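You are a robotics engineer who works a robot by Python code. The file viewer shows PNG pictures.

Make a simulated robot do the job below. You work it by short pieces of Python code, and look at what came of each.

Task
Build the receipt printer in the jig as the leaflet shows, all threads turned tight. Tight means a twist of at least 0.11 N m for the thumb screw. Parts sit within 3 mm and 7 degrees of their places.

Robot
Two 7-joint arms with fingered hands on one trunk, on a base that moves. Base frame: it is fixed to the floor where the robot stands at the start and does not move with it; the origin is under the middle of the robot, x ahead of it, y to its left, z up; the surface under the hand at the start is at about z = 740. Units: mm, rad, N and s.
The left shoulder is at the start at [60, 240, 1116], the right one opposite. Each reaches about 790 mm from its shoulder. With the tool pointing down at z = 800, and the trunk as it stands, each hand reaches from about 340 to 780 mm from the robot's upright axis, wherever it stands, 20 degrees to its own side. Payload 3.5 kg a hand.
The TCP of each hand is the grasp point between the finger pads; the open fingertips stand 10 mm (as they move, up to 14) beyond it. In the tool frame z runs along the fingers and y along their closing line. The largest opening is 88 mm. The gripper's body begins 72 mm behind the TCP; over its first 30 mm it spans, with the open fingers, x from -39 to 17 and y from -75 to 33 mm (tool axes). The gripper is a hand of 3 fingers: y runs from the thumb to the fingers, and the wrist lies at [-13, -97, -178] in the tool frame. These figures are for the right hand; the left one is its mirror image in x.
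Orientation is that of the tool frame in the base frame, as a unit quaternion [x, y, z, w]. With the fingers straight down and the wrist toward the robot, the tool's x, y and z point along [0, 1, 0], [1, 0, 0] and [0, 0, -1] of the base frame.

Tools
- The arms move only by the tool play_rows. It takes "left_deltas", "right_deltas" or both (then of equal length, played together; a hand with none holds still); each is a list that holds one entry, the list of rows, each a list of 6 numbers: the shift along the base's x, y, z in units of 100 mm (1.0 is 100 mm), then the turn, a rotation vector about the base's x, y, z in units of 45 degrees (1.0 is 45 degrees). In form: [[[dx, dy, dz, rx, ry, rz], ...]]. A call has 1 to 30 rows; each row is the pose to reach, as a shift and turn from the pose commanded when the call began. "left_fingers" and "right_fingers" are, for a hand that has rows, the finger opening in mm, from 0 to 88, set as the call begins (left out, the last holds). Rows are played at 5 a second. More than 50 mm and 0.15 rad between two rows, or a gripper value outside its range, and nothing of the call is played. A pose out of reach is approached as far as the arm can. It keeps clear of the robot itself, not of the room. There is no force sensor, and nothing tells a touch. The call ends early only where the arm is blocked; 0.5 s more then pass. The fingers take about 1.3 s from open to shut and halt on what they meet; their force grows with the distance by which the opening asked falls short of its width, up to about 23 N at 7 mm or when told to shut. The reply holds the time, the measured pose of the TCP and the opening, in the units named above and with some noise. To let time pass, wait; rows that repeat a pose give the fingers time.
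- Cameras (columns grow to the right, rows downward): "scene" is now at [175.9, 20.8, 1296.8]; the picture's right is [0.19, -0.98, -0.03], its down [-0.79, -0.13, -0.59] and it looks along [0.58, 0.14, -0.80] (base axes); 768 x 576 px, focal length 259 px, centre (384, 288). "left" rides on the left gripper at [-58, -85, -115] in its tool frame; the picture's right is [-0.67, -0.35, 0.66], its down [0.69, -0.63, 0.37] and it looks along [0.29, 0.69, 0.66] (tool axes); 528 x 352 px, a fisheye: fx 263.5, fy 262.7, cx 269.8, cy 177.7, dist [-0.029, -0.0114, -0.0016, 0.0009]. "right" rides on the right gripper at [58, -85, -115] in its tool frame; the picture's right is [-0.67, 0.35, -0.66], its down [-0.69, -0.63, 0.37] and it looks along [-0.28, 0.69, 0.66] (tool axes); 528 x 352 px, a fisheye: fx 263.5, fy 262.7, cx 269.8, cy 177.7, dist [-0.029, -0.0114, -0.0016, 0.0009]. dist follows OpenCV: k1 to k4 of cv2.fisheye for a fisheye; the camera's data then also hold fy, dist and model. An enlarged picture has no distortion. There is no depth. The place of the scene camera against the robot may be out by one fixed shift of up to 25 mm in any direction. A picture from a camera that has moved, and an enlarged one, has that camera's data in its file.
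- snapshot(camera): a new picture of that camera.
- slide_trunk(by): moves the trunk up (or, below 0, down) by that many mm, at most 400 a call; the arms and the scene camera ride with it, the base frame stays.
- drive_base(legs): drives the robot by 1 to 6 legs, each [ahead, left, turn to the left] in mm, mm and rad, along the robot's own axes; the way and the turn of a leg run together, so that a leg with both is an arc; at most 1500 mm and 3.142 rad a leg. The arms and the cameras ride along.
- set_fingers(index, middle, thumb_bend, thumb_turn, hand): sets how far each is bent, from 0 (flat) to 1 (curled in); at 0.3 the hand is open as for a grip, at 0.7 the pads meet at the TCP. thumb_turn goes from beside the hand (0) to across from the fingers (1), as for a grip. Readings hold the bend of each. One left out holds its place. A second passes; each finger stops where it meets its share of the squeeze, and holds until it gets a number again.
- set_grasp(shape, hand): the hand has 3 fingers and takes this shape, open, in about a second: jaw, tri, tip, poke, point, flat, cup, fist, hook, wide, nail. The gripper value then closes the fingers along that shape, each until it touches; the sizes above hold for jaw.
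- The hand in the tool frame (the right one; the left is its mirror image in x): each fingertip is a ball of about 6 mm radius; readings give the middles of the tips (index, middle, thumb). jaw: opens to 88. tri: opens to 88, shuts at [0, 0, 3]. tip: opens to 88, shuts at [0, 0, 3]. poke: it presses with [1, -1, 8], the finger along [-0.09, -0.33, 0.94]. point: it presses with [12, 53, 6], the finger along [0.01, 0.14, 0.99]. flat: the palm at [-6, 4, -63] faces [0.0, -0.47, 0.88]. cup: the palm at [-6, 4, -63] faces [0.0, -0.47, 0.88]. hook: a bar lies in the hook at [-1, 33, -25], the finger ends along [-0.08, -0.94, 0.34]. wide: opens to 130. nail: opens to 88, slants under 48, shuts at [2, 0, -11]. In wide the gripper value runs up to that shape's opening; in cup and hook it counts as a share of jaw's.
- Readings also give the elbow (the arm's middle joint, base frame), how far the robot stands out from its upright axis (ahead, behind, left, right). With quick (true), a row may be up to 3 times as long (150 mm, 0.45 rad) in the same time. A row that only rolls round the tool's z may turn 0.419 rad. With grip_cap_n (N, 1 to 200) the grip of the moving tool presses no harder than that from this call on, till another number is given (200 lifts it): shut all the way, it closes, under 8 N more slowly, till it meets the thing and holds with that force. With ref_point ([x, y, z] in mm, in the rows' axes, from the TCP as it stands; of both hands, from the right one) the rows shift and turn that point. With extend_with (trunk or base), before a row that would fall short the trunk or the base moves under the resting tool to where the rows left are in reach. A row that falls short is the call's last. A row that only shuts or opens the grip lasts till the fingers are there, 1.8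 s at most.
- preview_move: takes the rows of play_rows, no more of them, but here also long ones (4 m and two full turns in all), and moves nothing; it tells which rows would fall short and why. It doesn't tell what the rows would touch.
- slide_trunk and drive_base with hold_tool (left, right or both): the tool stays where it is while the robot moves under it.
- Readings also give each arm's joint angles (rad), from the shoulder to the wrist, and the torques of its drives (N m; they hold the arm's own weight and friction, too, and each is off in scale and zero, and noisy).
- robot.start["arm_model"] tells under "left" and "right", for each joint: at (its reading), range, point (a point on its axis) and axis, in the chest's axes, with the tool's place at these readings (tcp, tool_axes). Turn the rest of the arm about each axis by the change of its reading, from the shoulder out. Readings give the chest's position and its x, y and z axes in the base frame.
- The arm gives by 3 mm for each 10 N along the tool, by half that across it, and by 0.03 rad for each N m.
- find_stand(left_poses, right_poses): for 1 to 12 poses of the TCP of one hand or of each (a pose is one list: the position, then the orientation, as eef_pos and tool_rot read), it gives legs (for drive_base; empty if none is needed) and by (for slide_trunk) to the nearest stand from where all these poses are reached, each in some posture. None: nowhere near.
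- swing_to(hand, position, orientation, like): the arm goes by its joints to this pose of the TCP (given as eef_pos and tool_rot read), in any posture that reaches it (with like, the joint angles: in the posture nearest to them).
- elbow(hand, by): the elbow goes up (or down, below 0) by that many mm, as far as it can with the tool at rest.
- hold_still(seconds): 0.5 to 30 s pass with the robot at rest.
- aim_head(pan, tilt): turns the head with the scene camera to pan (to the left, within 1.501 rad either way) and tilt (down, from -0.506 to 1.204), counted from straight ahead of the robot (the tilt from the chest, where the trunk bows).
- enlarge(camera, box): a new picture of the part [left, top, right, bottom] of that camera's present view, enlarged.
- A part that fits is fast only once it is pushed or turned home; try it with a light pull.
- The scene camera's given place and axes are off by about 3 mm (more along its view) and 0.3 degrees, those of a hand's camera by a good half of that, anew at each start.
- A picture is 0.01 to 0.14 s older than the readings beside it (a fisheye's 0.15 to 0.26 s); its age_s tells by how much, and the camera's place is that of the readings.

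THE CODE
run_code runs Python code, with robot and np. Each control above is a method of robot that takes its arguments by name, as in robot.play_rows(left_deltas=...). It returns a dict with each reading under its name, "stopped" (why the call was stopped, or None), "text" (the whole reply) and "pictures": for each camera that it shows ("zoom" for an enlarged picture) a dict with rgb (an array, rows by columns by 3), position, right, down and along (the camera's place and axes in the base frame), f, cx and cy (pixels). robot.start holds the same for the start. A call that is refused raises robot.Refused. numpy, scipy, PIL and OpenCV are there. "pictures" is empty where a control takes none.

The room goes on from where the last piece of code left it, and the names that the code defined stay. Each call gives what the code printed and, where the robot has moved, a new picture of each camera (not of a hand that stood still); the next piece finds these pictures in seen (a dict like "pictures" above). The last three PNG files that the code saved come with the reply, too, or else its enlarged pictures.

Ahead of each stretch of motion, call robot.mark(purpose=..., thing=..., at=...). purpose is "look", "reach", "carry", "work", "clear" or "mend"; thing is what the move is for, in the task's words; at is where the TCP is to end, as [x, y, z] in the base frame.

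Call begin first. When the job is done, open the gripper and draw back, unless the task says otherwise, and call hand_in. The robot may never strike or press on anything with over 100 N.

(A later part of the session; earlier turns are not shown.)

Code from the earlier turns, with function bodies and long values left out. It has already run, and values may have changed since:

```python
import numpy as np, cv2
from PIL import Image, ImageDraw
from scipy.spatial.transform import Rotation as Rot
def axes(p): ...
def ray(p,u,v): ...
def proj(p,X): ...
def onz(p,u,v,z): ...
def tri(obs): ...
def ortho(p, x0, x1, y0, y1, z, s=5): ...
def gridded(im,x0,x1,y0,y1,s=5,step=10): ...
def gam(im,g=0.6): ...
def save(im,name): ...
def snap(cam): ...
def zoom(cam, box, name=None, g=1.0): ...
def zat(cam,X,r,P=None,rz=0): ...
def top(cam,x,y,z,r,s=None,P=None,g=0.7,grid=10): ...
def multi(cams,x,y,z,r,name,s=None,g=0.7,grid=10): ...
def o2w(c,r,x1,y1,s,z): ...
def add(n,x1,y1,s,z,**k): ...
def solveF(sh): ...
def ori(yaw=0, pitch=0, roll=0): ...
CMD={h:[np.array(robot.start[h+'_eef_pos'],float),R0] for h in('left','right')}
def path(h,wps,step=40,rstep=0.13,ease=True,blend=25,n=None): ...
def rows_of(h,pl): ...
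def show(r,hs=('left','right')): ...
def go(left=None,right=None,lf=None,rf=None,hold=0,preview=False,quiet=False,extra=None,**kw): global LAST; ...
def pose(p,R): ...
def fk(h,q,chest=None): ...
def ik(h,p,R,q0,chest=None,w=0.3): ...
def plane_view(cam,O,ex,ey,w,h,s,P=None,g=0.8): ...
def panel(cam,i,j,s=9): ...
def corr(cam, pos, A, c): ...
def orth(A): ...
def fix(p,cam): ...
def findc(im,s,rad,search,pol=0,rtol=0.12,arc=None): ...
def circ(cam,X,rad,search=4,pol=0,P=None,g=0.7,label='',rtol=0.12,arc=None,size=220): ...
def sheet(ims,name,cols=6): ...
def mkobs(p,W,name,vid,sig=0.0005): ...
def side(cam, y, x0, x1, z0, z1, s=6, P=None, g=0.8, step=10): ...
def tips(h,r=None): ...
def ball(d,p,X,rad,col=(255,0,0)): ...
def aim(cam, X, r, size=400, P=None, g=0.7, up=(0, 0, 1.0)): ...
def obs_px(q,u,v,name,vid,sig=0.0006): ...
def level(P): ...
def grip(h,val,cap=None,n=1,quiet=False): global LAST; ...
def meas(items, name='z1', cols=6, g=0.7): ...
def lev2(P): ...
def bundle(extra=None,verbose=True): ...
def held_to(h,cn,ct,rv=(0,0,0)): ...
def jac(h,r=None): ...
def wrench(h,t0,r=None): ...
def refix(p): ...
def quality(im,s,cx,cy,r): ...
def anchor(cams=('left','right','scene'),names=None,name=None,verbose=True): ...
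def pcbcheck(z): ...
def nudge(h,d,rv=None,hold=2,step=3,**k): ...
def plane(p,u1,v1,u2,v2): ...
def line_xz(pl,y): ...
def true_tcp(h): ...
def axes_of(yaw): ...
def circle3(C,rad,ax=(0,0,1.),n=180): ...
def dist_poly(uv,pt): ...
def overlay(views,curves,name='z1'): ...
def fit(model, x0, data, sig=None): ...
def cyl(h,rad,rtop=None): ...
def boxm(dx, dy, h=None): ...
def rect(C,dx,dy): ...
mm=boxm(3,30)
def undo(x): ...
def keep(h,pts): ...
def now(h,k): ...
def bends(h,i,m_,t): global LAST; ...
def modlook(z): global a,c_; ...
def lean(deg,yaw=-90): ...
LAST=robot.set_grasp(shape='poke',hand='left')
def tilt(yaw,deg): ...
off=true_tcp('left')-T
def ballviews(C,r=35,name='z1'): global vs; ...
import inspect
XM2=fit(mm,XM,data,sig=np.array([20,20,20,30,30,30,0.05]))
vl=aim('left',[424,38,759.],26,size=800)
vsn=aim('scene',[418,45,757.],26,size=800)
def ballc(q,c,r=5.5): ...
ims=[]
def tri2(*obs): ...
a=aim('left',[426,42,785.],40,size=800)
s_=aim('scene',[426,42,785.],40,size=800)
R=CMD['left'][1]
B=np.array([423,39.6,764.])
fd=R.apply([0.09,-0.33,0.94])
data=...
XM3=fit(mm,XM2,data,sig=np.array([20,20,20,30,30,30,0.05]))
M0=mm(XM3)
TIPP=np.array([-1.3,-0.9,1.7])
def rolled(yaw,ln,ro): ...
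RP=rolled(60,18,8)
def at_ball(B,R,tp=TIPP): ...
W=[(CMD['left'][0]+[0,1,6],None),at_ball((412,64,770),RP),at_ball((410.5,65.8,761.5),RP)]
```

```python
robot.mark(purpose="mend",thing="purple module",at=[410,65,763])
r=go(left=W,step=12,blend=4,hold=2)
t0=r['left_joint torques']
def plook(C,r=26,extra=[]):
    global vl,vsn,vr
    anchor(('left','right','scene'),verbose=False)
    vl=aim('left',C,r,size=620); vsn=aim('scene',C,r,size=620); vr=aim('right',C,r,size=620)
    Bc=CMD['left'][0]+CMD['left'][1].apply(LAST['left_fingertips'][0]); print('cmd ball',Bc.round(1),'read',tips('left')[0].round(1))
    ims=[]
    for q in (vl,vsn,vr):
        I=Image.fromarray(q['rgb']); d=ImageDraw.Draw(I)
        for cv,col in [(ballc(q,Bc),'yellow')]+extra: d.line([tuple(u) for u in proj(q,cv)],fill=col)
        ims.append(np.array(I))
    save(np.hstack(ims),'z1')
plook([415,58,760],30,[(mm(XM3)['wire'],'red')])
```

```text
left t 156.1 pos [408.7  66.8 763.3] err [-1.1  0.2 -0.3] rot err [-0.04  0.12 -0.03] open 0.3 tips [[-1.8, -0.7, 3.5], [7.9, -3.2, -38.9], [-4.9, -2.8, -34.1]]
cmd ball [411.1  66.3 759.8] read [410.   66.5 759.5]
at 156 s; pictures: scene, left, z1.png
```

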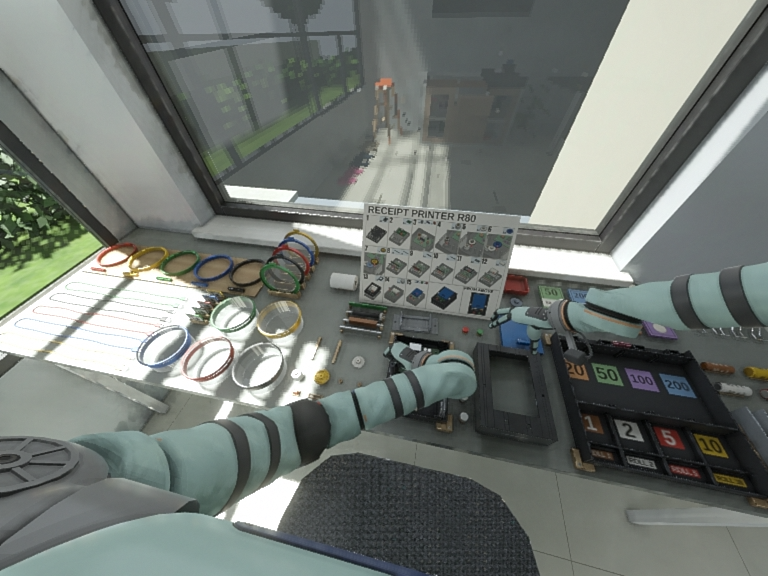

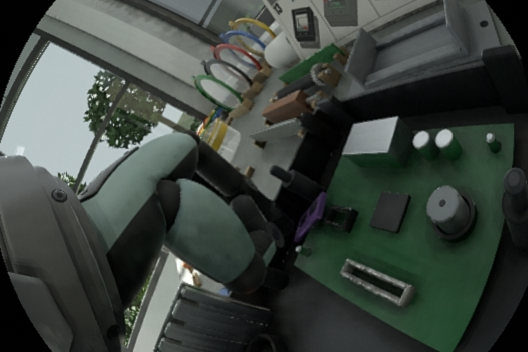

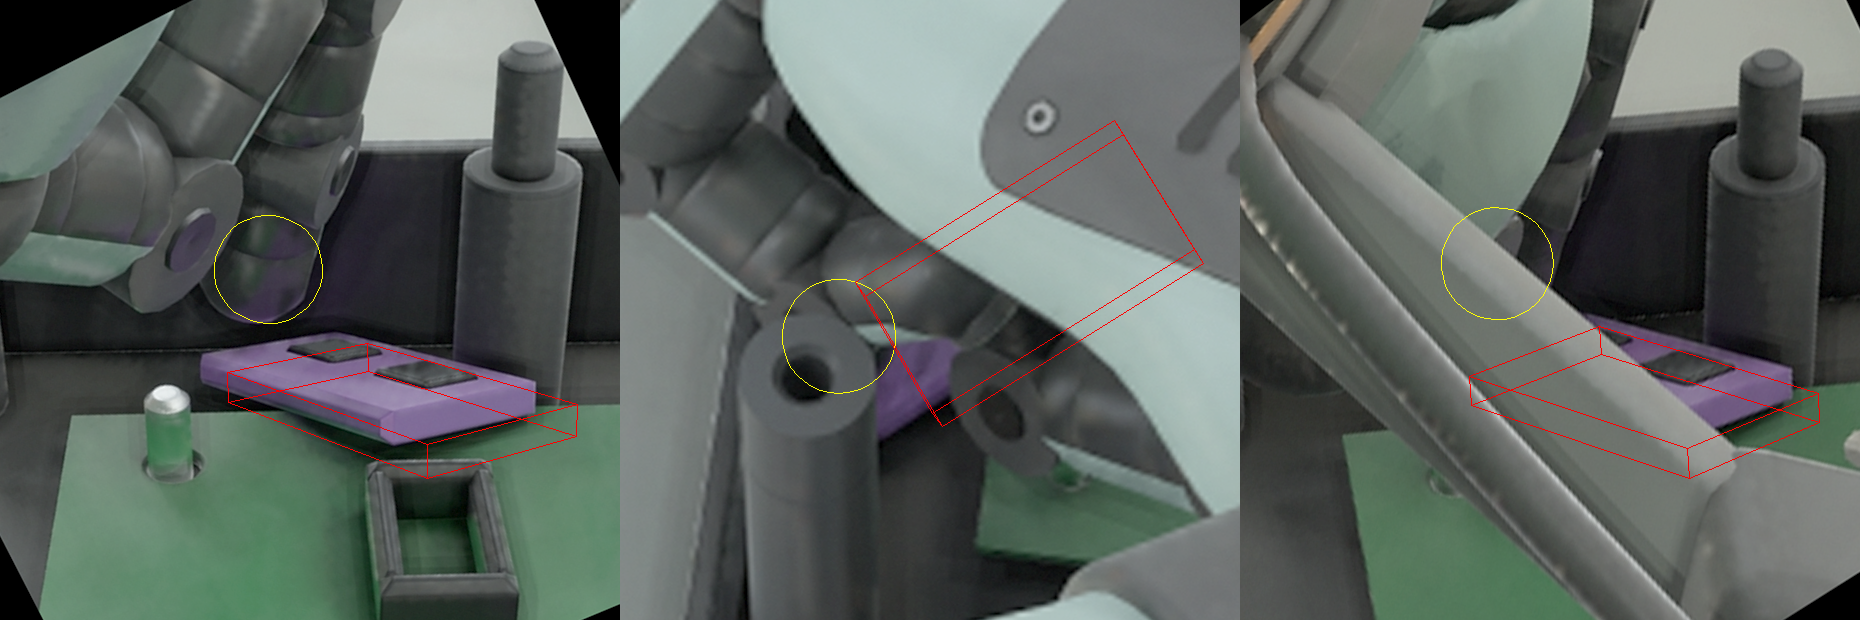

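```python
a=aim('left',[418,52,756.],22,size=900); s_=aim('scene',[412,56,754.],22,size=900)
save(np.hstack([a['rgb'],s_['rgb']]),'z2')
data=[(vl,'flt',[(535,381)]),(vl,'nlt',[(535,412)]),(vl,'frt',[(335,333)]),(vl,'frb',[(201,353)]),(vl,'flb',[(387,413)]),(vr,'flt',[(1792-1240,368)]),(vsn,'fb',[(885-620,430),(945-620,392)])]
XM4=fit(mm,XM3,data,sig=np.array([20,20,20,30,30,30,0.05]))
M0=mm(XM4); print({k:np.round(v,1) for k,v in M0.items() if len(k)==3})
overlay([a,s_],[(mm(XM4)['wire'],'red'),(np.array([[397,50.8,753.1],[470,50.8,753.1]]),'cyan')])
```

```text
fit [ 412.66   50.1   755.3  -119.24  -55.82 -107.01   17.54] res px [  0.   0.  -0.   0.   3.  -2.  -0.   1.   2.  -1. -15.   1.   1.  -0.  -0.   1.  -0.  -0.  -0.   0.   0.]
{'nlb': array([421.2,  38. , 758.2]), 'nlt': array([435.6,  47.5, 754.8]), 'nrb': array([404.1,  61.1, 749.6]), 'nrt': array([418.5,  70.5, 746.2]), 'flb': array([421.2,  39.1, 761. ]), 'flt': array([435.6,  48.5, 757.6]), 'frb': array([404.1,  62.2, 752.4]), 'frt': array([418.5,  71.6, 749. ])}
at 156 s; pictures: z2.png, z1.png
```

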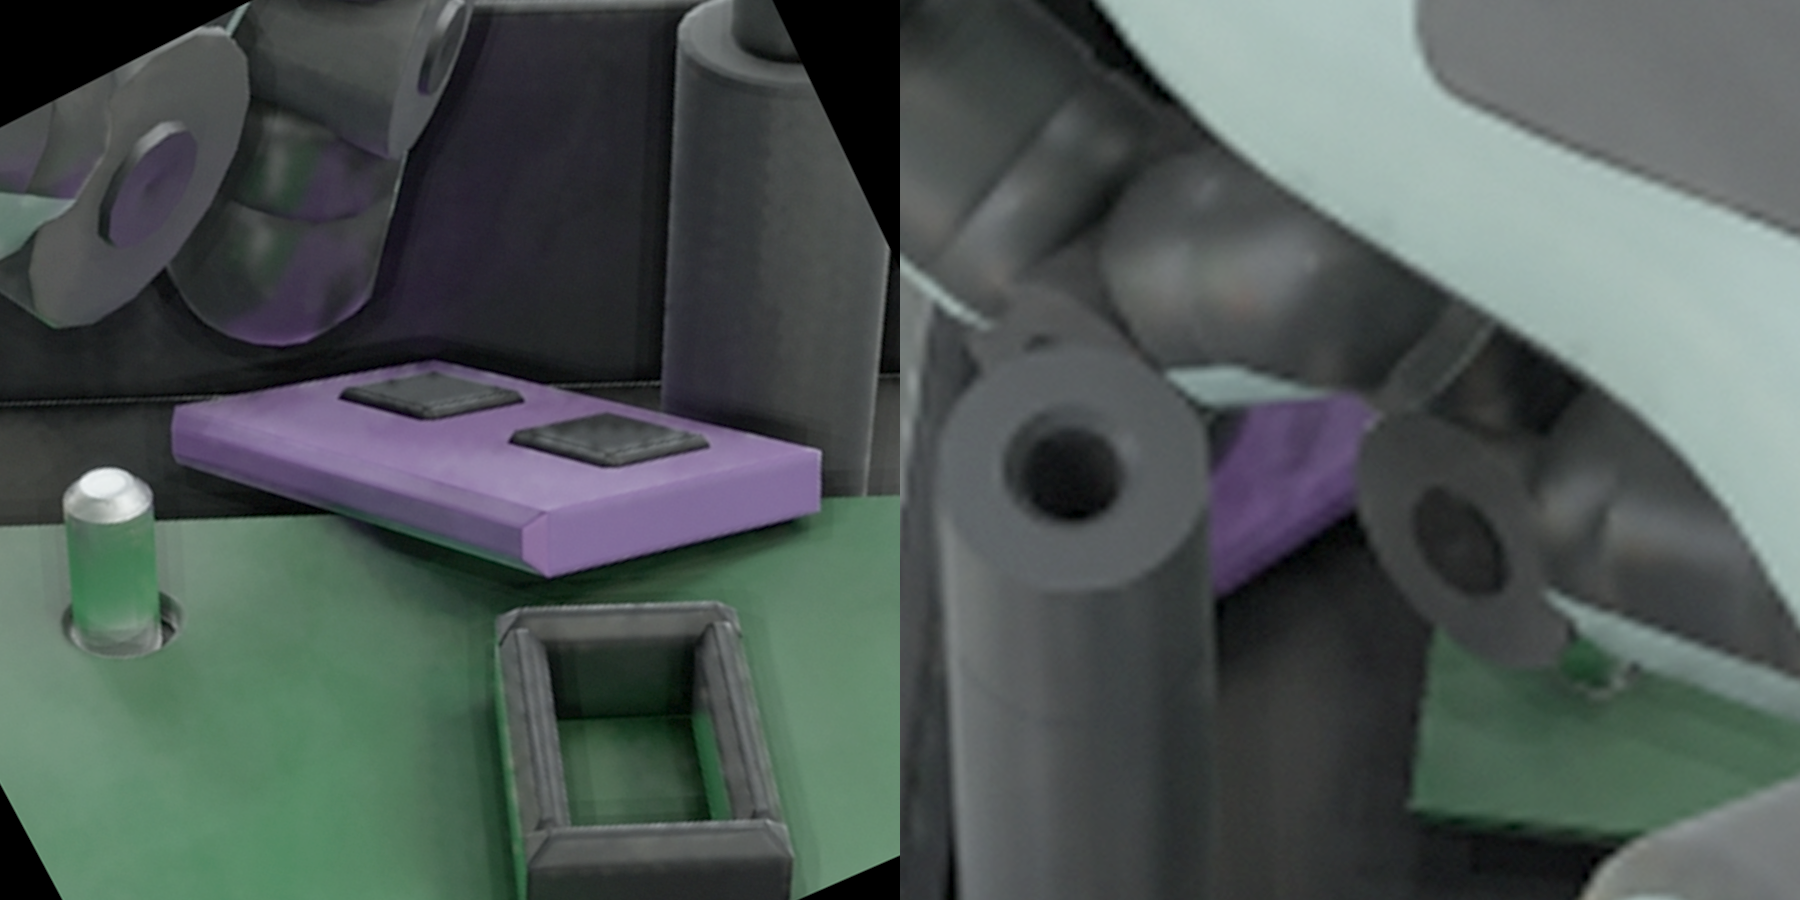

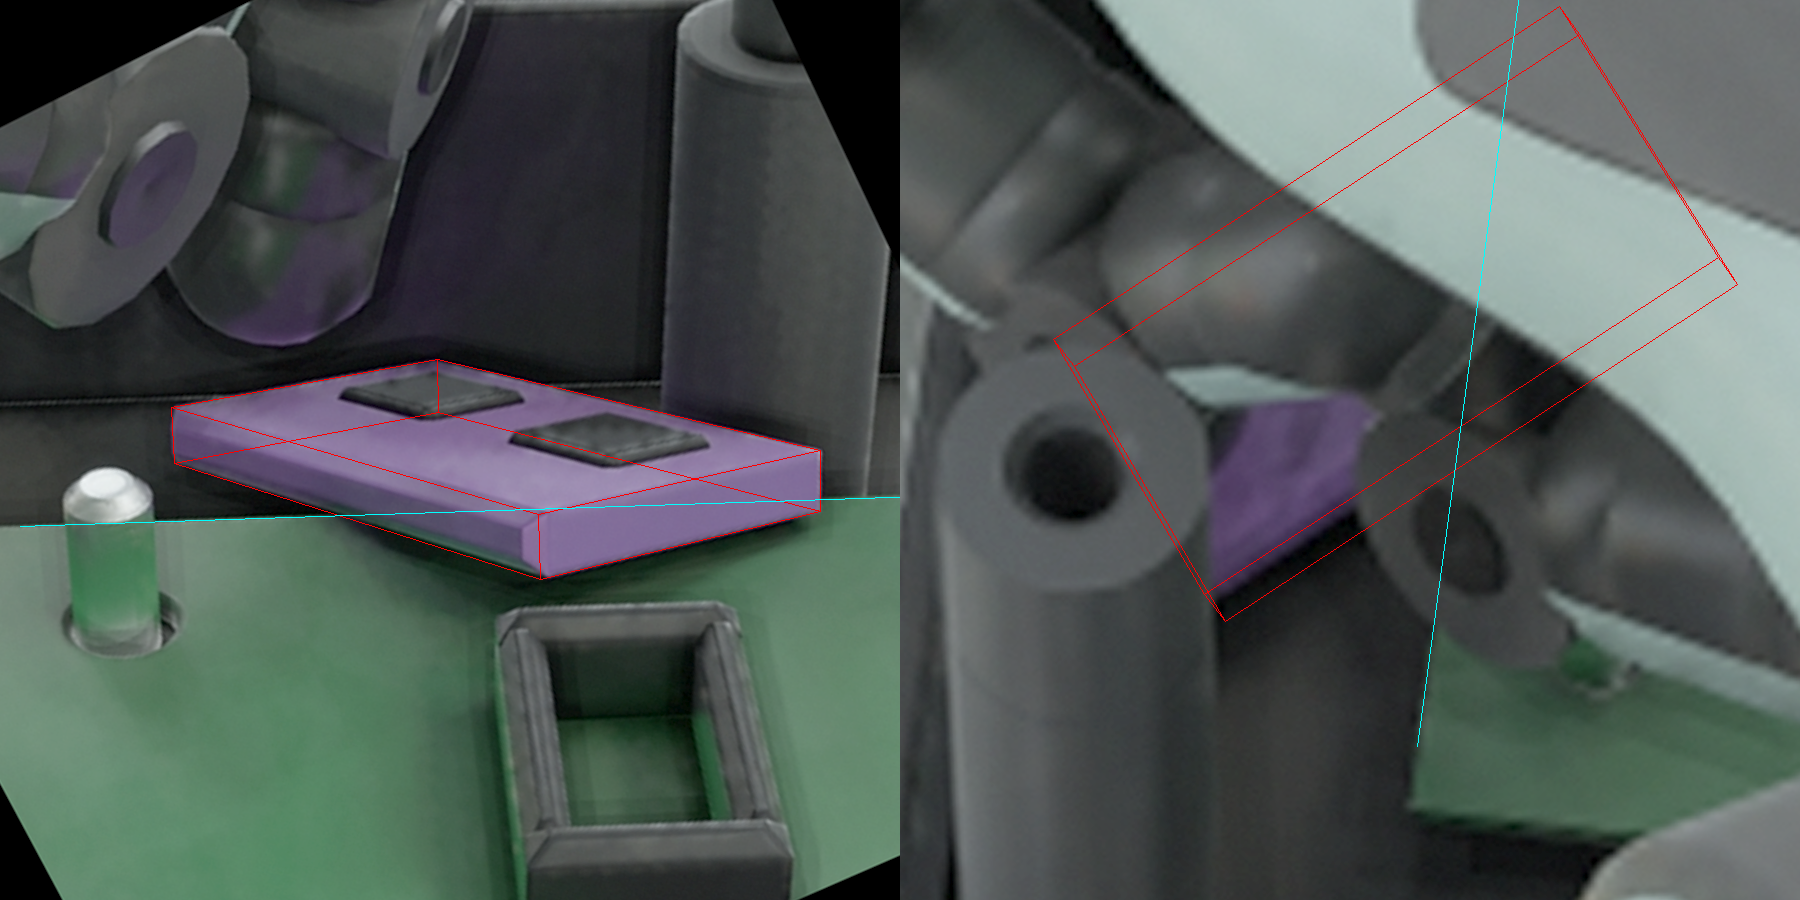

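```python
TIPP=np.array([-1.8,-0.7,3.5]); BO=np.array([-1.0,0.1,-0.2])
def tb(B,R=None): return at_ball(np.array(B,float)-BO,R if R is not None else CMD['left'][1],TIPP)
robot.mark(purpose="mend",thing="purple module",at=[414,60,757])
r=go(left=[tb((412.8,66.2,757)),tb((412.8,66.2,753.6))],step=2.5,blend=0,ease=False,hold=1)
print(wrench('left',t0))
r=go(left=[tb((414.6,60.0,754.0))],step=1.5,ease=False,hold=3)
print(wrench('left',t0))
plook([420,52,757],26,[(mm(XM4)['wire'],'red'),(mm(XM3)['wire'],'cyan')])
```

```text
left t 157.2 pos [413.   65.5 756.5] err [ 0.5 -0.9 -1.1] rot err [-0.01  0.23 -0.01] open 0.3 tips [[-1.6, 0.7, 3.9], [7.9, -3.2, -38.9], [-4.9, -2.8, -34.1]]
(array([-4.33,  1.75,  4.28, -0.4 , -0.34, -0.49]), array([-2.1, -0.3,  3.6]))
left t 159.3 pos [415.1  59.2 758.3] err [ 0.8 -1.   0.3] rot err [-0.01  0.23 -0.01] open 0.3 tips [[-2.2, -0.2, 2.4], [7.9, -3.2, -38.9], [-4.9, -2.8, -34.1]]
(array([-0.26,  1.76,  1.79, -0.28,  0.01, -0.3 ]), array([-0.4,  0.7,  1.5]))
cmd ball [416.2  59.7 755.3] read [417.   58.8 755.7]
at 159 s; pictures: scene, left, z1.png
```

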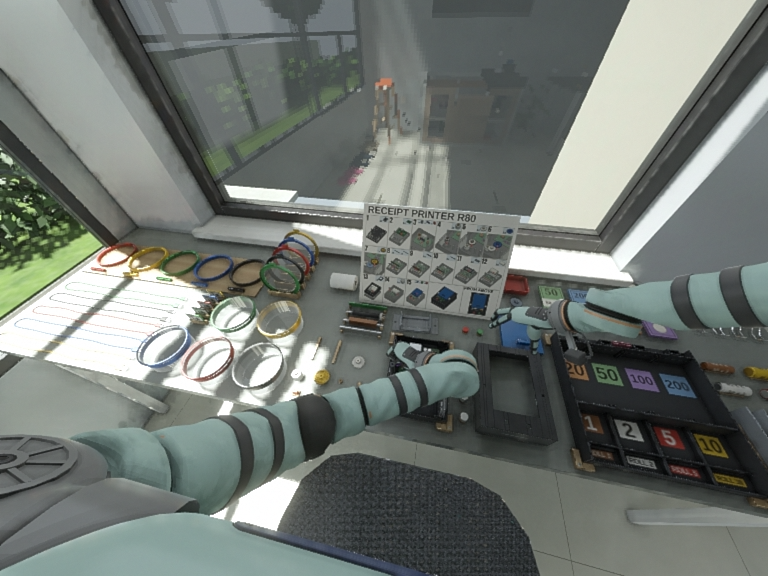

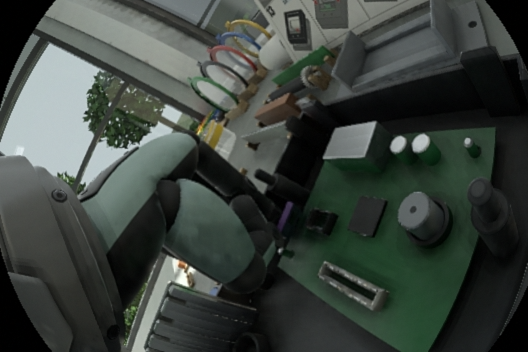

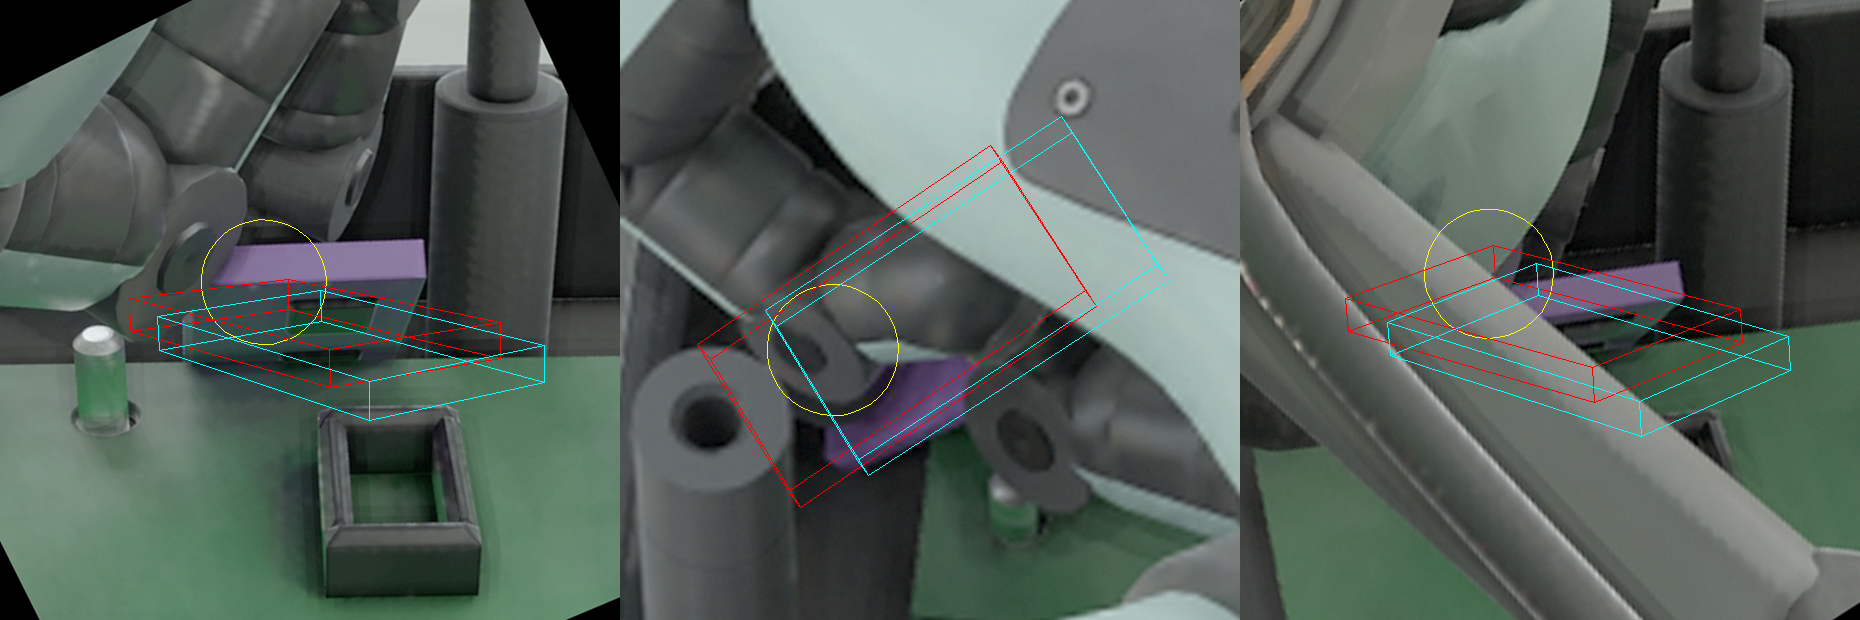

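```python
a=aim('left',[421,50,759.],18,size=900); s_=aim('scene',[414,56,752.],18,size=900); c_=aim('right',[423,50,760.],18,size=900)
save(np.hstack([a['rgb'],c_['rgb']]),'z1'); save(s_['rgb'],'z2')
```

```text
at 159 s; pictures: z1.png, z2.png
```

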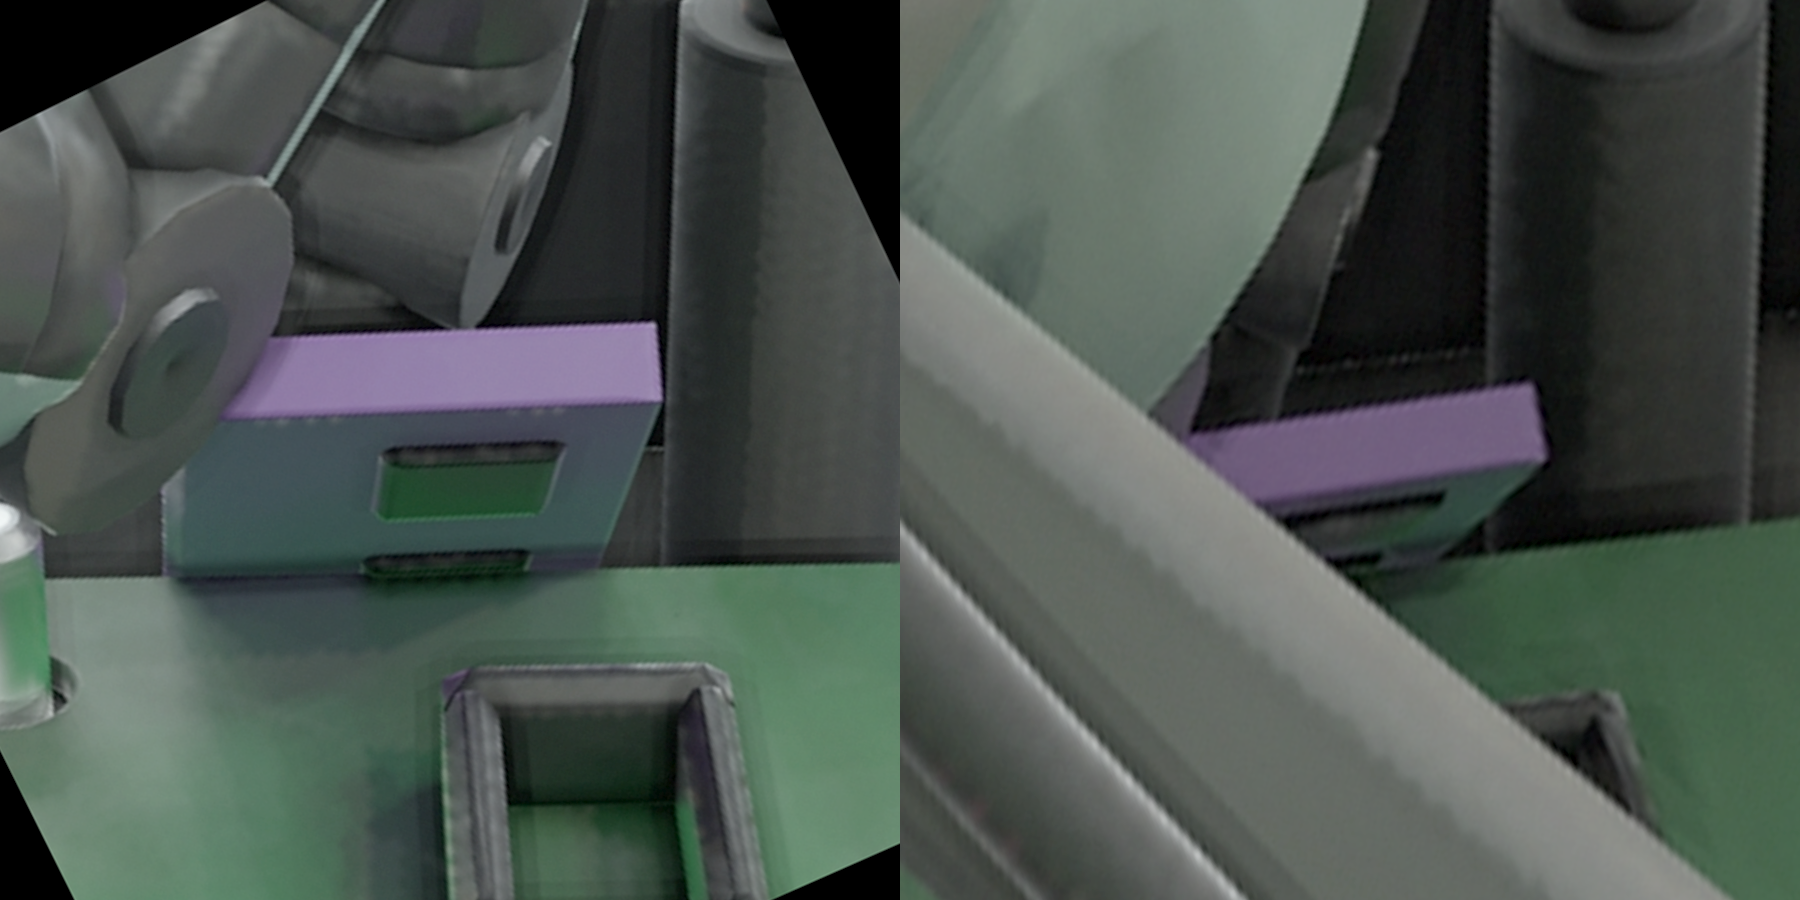

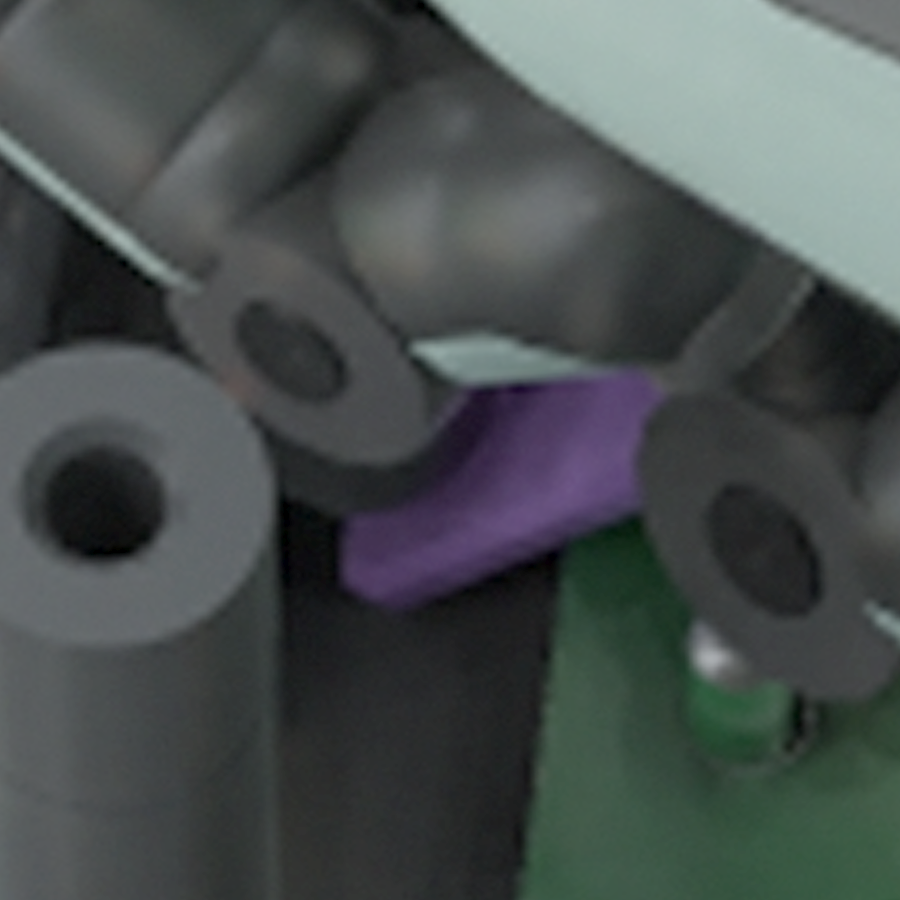

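```python
data=[(a,'flt',[(656,323)]),(a,'nlt',[(662,402)]),(a,'nt',[(600,566)]),(a,'lb',[]),(c_,'flt',[(1533-900,382)]),(c_,'nlt',[(1546-900,460)]),(c_,'nt',[(1435-900,560)])]
def mm2(x):
    o=mm(x); o['fl']=np.array([o['flb'],o['flt']]); o['nl']=np.array([o['nlb'],o['nlt']]); return o
data+=[(a,'fl',[(272,338)]),(a,'nl',[(228,416)]),(a,'nb',[(172,570)]),(s_,'frb',[(338,585)]),(s_,'nb',[(560,550)])]
l=np.array([0,-0.7,0.7]); u=np.array([1,0,0.]); Rm=Rot.from_matrix(np.array([np.cross(l,u),l,u]).T)
x0=np.r_[408,50,757,np.degrees(Rm.as_rotvec()),17.5]
XM5=fit(mm2,x0,data,sig=np.array([20,20,20,30,30,30,0.05]))
M0=mm(XM5); print({k:np.round(v,1) for k,v in M0.items() if len(k)==3})
Rm=Rot.from_rotvec(np.radians(XM5[3:6])); print('n,l,u',Rm.as_matrix().T.round(2))
overlay([a,s_],[(mm(XM5)['wire'],'red'),(np.array([[397,50.8,753.1],[470,50.8,753.1]]),'cyan')])
```

```text
fit [410.14  48.71 757.57  99.23  47.32 100.91  17.53] res px [ 2. -0.  2. -1. -0. -5.  5. -4.  3. -1.  2. -1.  8.  1.  5. -4.  0. -0.  0. -0.  0.  0.  1.]
{'nlb': array([410.9,  37.5, 767.6]), 'nlt': array([428.4,  38.5, 767.5]), 'nrb': array([409.5,  57.7, 745.5]), 'nrt': array([427. ,  58.7, 745.3]), 'flb': array([410.8,  39.7, 769.7]), 'flt': array([428.3,  40.8, 769.5]), 'frb': array([409.4,  59.9, 747.5]), 'frt': array([426.9,  60.9, 747.3])}
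n,l,u [[-0.04  0.74  0.67]
 [ 0.05 -0.67  0.74]
 [ 1.    0.06 -0.01]]
at 159 s; pictures: z1.png
```

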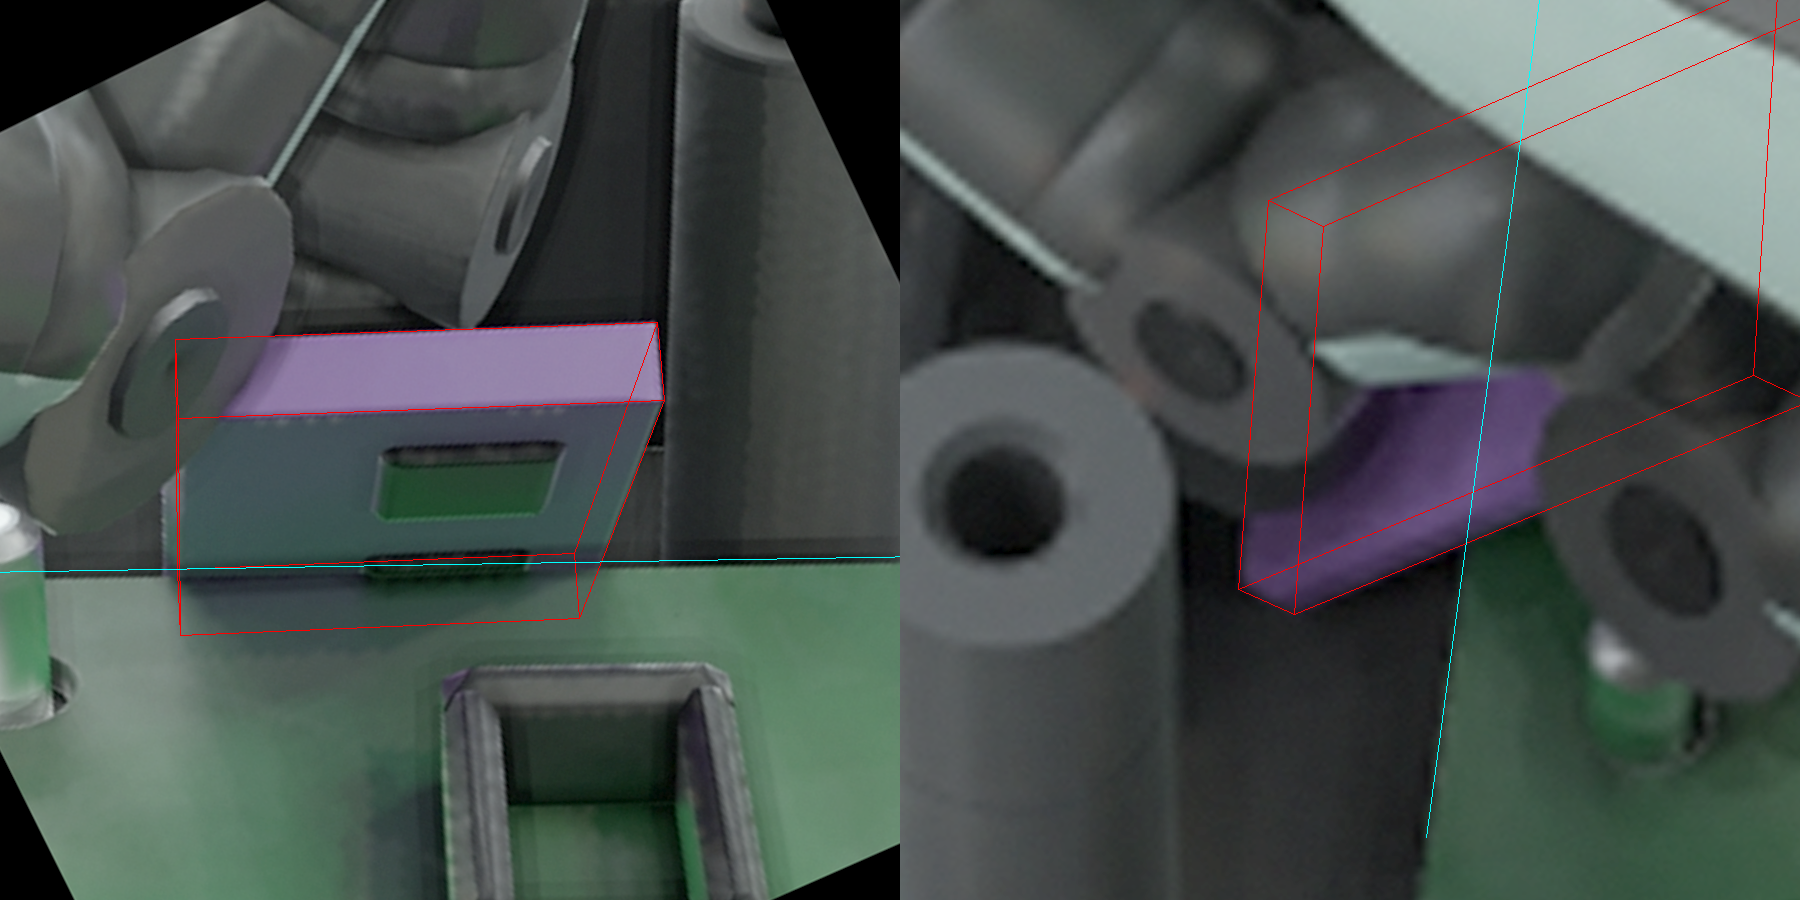

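```python
R1=rolled(60,8,5.5); R2=rolled(60,-3,3)
print(R2.apply([0.09,-0.33,0.94]))
W=[tb((414.9,58.8,753.9),R1),tb((415.2,57.6,753.7),R2)]
r=go(left=W,step=3,rstep=0.05,blend=0,ease=False,preview=True)
if 'every row is in reach' in r['text']:
    robot.mark(purpose="mend",thing="purple module",at=[415,58,757])
    r=go(left=W,step=3,rstep=0.05,blend=0,ease=False,hold=3)
    print(r['left_joint torques'])
    def stand(th,x=409.8):
        t=np.radians(th); l=np.array([0,-np.cos(t),np.sin(t)]); n=np.array([0,np.sin(t),np.cos(t)]); u=np.array([1,0,0.])
        f=np.array([x,50.6+7.9/np.tan(t),745.2]); return np.r_[f+15*l+1.5*n,np.degrees(Rot.from_matrix(np.array([n,l,u]).T).as_rotvec()),17.5]
    plook([419,52,762],24,[(mm(stand(70))['wire'],'red'),(mm(stand(90))['wire'],'cyan')])
```

```text
[-0.30897088 -0.25895096 -0.91546786]
8 every row is in reach
left fingertips at the last pose, as now bent (base frame): [[416.0, 58.0, 755.0], [409.0, 61.0, 797.0], [420.0, 55.0, 791.0]]
left t 161.6 pos [415.   60.8 758. ] err [-0.2  1.7  0.6] rot err [ 0.02 -0.13 -0.01] open 0.3 tips [[-2.5, 0.3, 3.2], [7.9, -3.2, -38.9], [-4.9, -2.8, -34.1]]
[8.89, -3.5, 1.86, 4.92, -0.32, -0.37, 0.08]
cmd ball [417.3  58.  754.1] read [417.1  59.8 754.7]
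at 162 s; pictures: scene, left, z1.png
```

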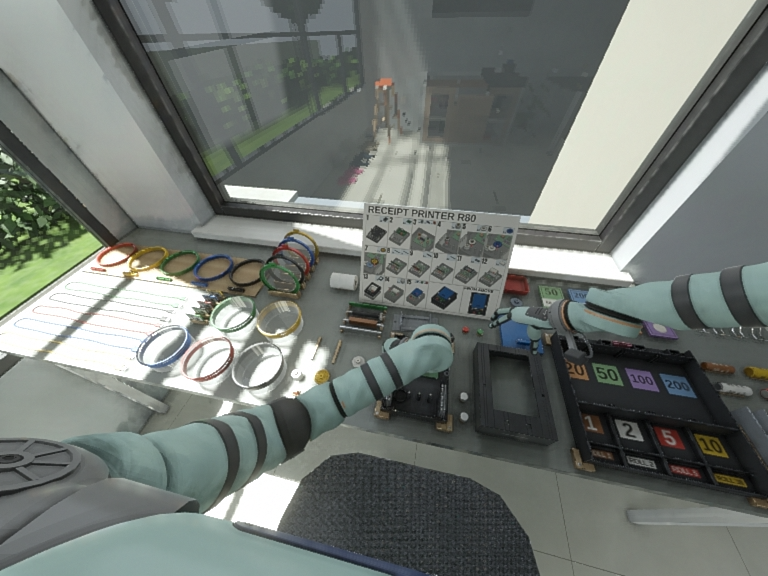

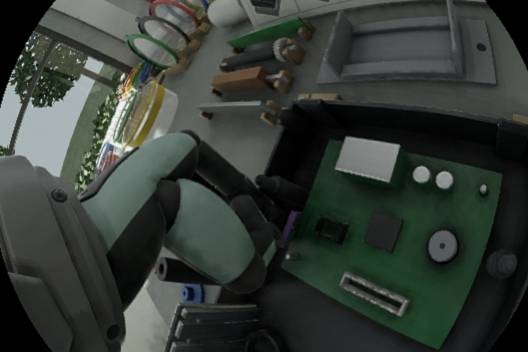

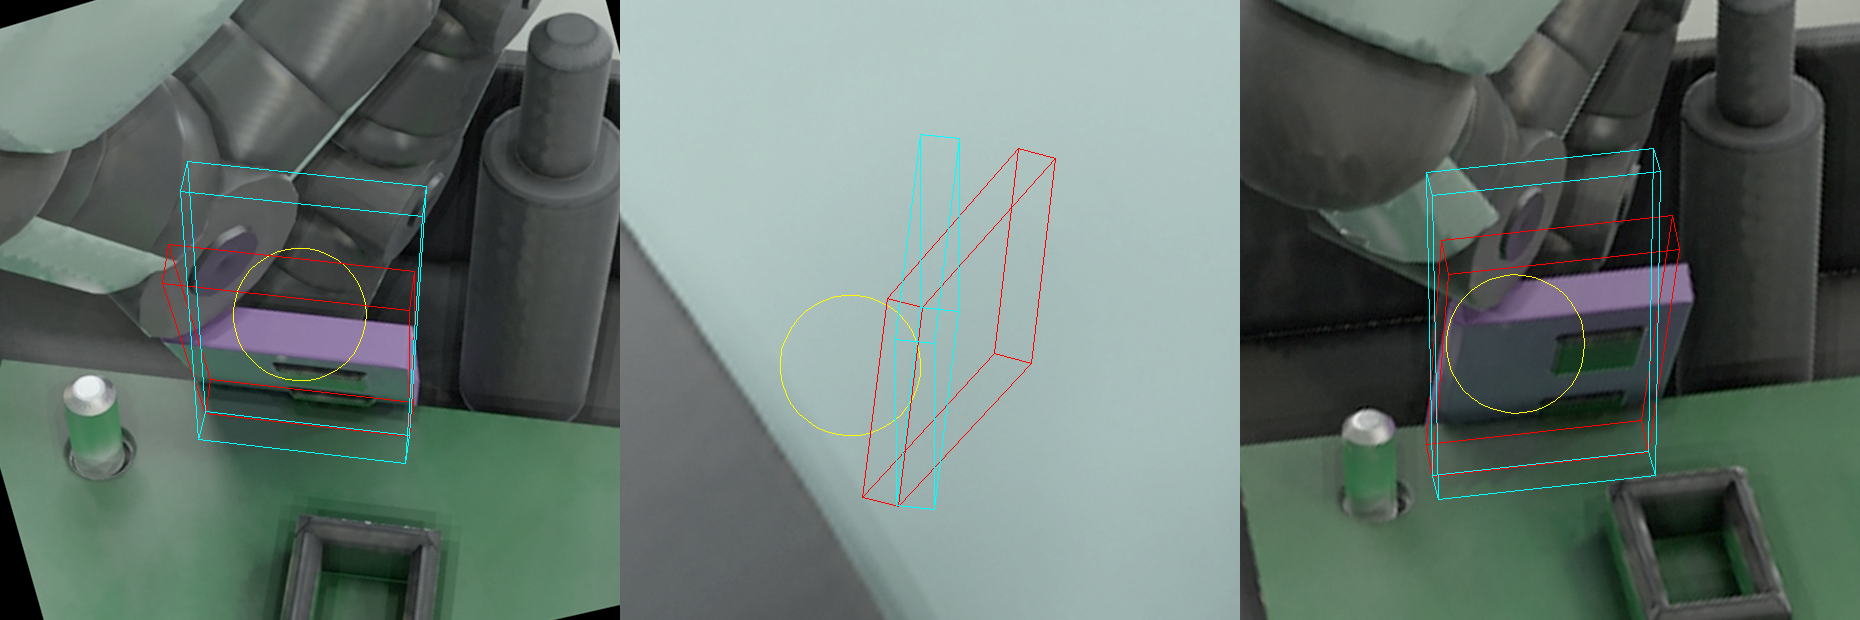

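```python
def stfit(flt_l,nlt_l,flt_r,nlt_r,x0):
    data=[(vl,'flt',[flt_l]),(vl,'nlt',[nlt_l]),(vr,'flt',[flt_r]),(vr,'nlt',[nlt_r])]
    def m(x):
        t=np.radians(x[0]); l=np.array([0,-np.cos(t),np.sin(t)]); n=np.array([0,np.sin(t),np.cos(t)]); u=np.array([1,0,0.])
        f=np.array([x[1],x[2]+(753.1-x[3])/np.tan(t),x[3]]); return mm(np.r_[f+15*l+1.5*n,np.degrees(Rot.from_matrix(np.array([n,l,u]).T).as_rotvec()),17.5])
    return fit(m,x0,data,sig=np.array([30,10,0.5,1.0]))
xs=stfit((414,327),(416,368),(1687-1240,264),(1692-1240,300),[58,410,50.6,745.2])
print(true_tcp('left'),LAST['left_eef_pos'],CMD['left'][0])
a=aim('left',[419,54,758.],13,size=900); c_=aim('right',[419,54,758.],13,size=900)
save(np.hstack([a['rgb'],c_['rgb']]),'z1')
```

```text
fit [ 59.57 410.31  50.64 744.82] res px [ 2. -1. -5.  1. -0. -0.  1.  1.  0.  0.  0. -1.]
[415.69957907  62.20087519 758.42164884] [415.0, 60.8, 758.0] [415.24115595  59.07228476 757.44803308]
at 162 s; pictures: z1.png
```

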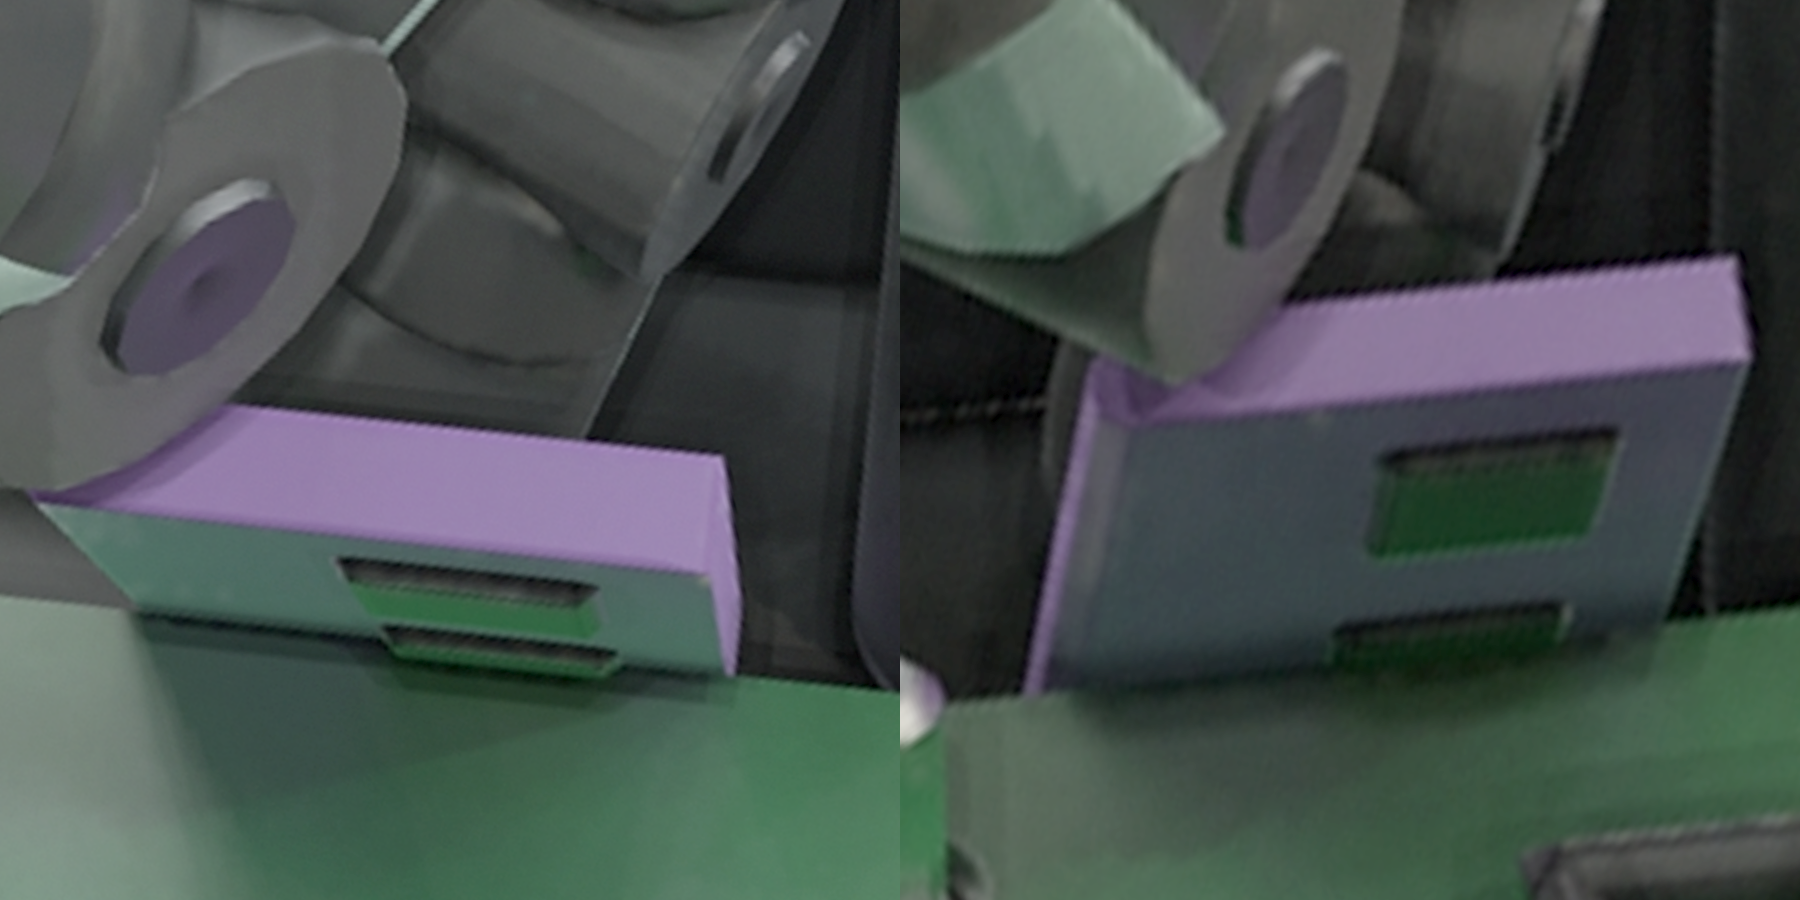

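```python
print('thumb disc',tri2((a,(200,280)),(c_,(1290-900,150))))
print('thumb low',tri2((a,(90,488)),(c_,(1175-900,385))))
print('index disc',tri2((a,(762,105)),(c_,(1575-900,75))))
print('index plate low',tri2((a,(648,280)),(c_,(1497-900,270))))
print('A',tri2((a,(722,457)),(c_,(1735-900,257))))
print(LAST['text'])
def tau_pred(): pass
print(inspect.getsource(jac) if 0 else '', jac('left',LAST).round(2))
```

```text
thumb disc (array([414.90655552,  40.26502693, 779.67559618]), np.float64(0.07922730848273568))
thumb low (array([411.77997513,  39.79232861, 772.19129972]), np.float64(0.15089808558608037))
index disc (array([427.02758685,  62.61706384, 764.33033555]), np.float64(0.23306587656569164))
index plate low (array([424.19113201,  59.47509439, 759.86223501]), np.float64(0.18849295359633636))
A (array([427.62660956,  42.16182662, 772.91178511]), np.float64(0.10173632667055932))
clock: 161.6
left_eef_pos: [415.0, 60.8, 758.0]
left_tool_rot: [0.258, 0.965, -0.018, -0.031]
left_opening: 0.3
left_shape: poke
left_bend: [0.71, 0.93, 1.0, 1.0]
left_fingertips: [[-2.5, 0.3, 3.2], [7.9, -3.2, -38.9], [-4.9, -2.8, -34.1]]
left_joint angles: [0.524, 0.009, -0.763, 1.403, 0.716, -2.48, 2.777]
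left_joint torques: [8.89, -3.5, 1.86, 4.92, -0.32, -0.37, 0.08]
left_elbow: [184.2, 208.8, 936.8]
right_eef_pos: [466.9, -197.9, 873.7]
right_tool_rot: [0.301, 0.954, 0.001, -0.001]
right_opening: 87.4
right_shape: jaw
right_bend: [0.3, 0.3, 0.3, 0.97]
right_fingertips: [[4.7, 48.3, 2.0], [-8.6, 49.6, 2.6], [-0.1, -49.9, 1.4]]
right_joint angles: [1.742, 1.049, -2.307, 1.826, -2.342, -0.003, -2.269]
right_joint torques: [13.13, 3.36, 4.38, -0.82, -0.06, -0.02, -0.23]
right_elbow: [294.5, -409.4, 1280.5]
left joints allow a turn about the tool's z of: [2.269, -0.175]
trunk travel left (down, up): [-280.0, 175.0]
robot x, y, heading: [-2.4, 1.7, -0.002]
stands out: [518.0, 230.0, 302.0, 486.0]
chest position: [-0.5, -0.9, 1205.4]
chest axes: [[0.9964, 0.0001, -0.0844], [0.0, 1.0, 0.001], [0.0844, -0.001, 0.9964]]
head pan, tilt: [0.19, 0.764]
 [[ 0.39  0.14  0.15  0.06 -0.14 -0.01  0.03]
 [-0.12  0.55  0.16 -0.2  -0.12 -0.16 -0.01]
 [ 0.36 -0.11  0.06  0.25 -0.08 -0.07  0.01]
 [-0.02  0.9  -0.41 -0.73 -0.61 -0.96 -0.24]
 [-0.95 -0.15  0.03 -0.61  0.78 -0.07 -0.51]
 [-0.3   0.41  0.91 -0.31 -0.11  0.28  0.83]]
at 162 s; pictures: none, as the robot has not moved
```

```python
robot.mark(purpose="mend",thing="purple module",at=[415,59,759])
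nudge('left',(0,0,1.2),hold=0)
LAST=robot.set_fingers(thumb_turn=0.55,hand='left'); print(LAST['left_bend'],LAST['left_fingertips'],LAST['left_joint torques'],LAST['stopped'])
plook([419,50,768],32,[(mm(stand(60,410.3))['wire'],'red')])
```

```text
left t 162.2 pos [415.4  60.6 758.7] err [0.2 1.5 0.1] rot err [ 0.02 -0.13 -0.01] open 0.3 tips [[-2.5, 0.3, 3.2], [7.9, -3.2, -38.9], [-4.9, -2.8, -34.1]]
   torques [8.2, -3.82, 1.86, 4.92, -0.32, -0.47, 0.09]
[0.71, 0.93, 1.0, 0.96] [[-2.5, 0.3, 3.2], [7.9, -3.2, -38.9], [-8.3, -2.4, -34.1]] [8.43, -3.34, 1.7, 4.73, -0.25, -0.33, 0.09] None
cmd ball [417.3  58.  755.3] read [417.4  59.6 755.4]
at 163 s; pictures: scene, left, z1.png
```

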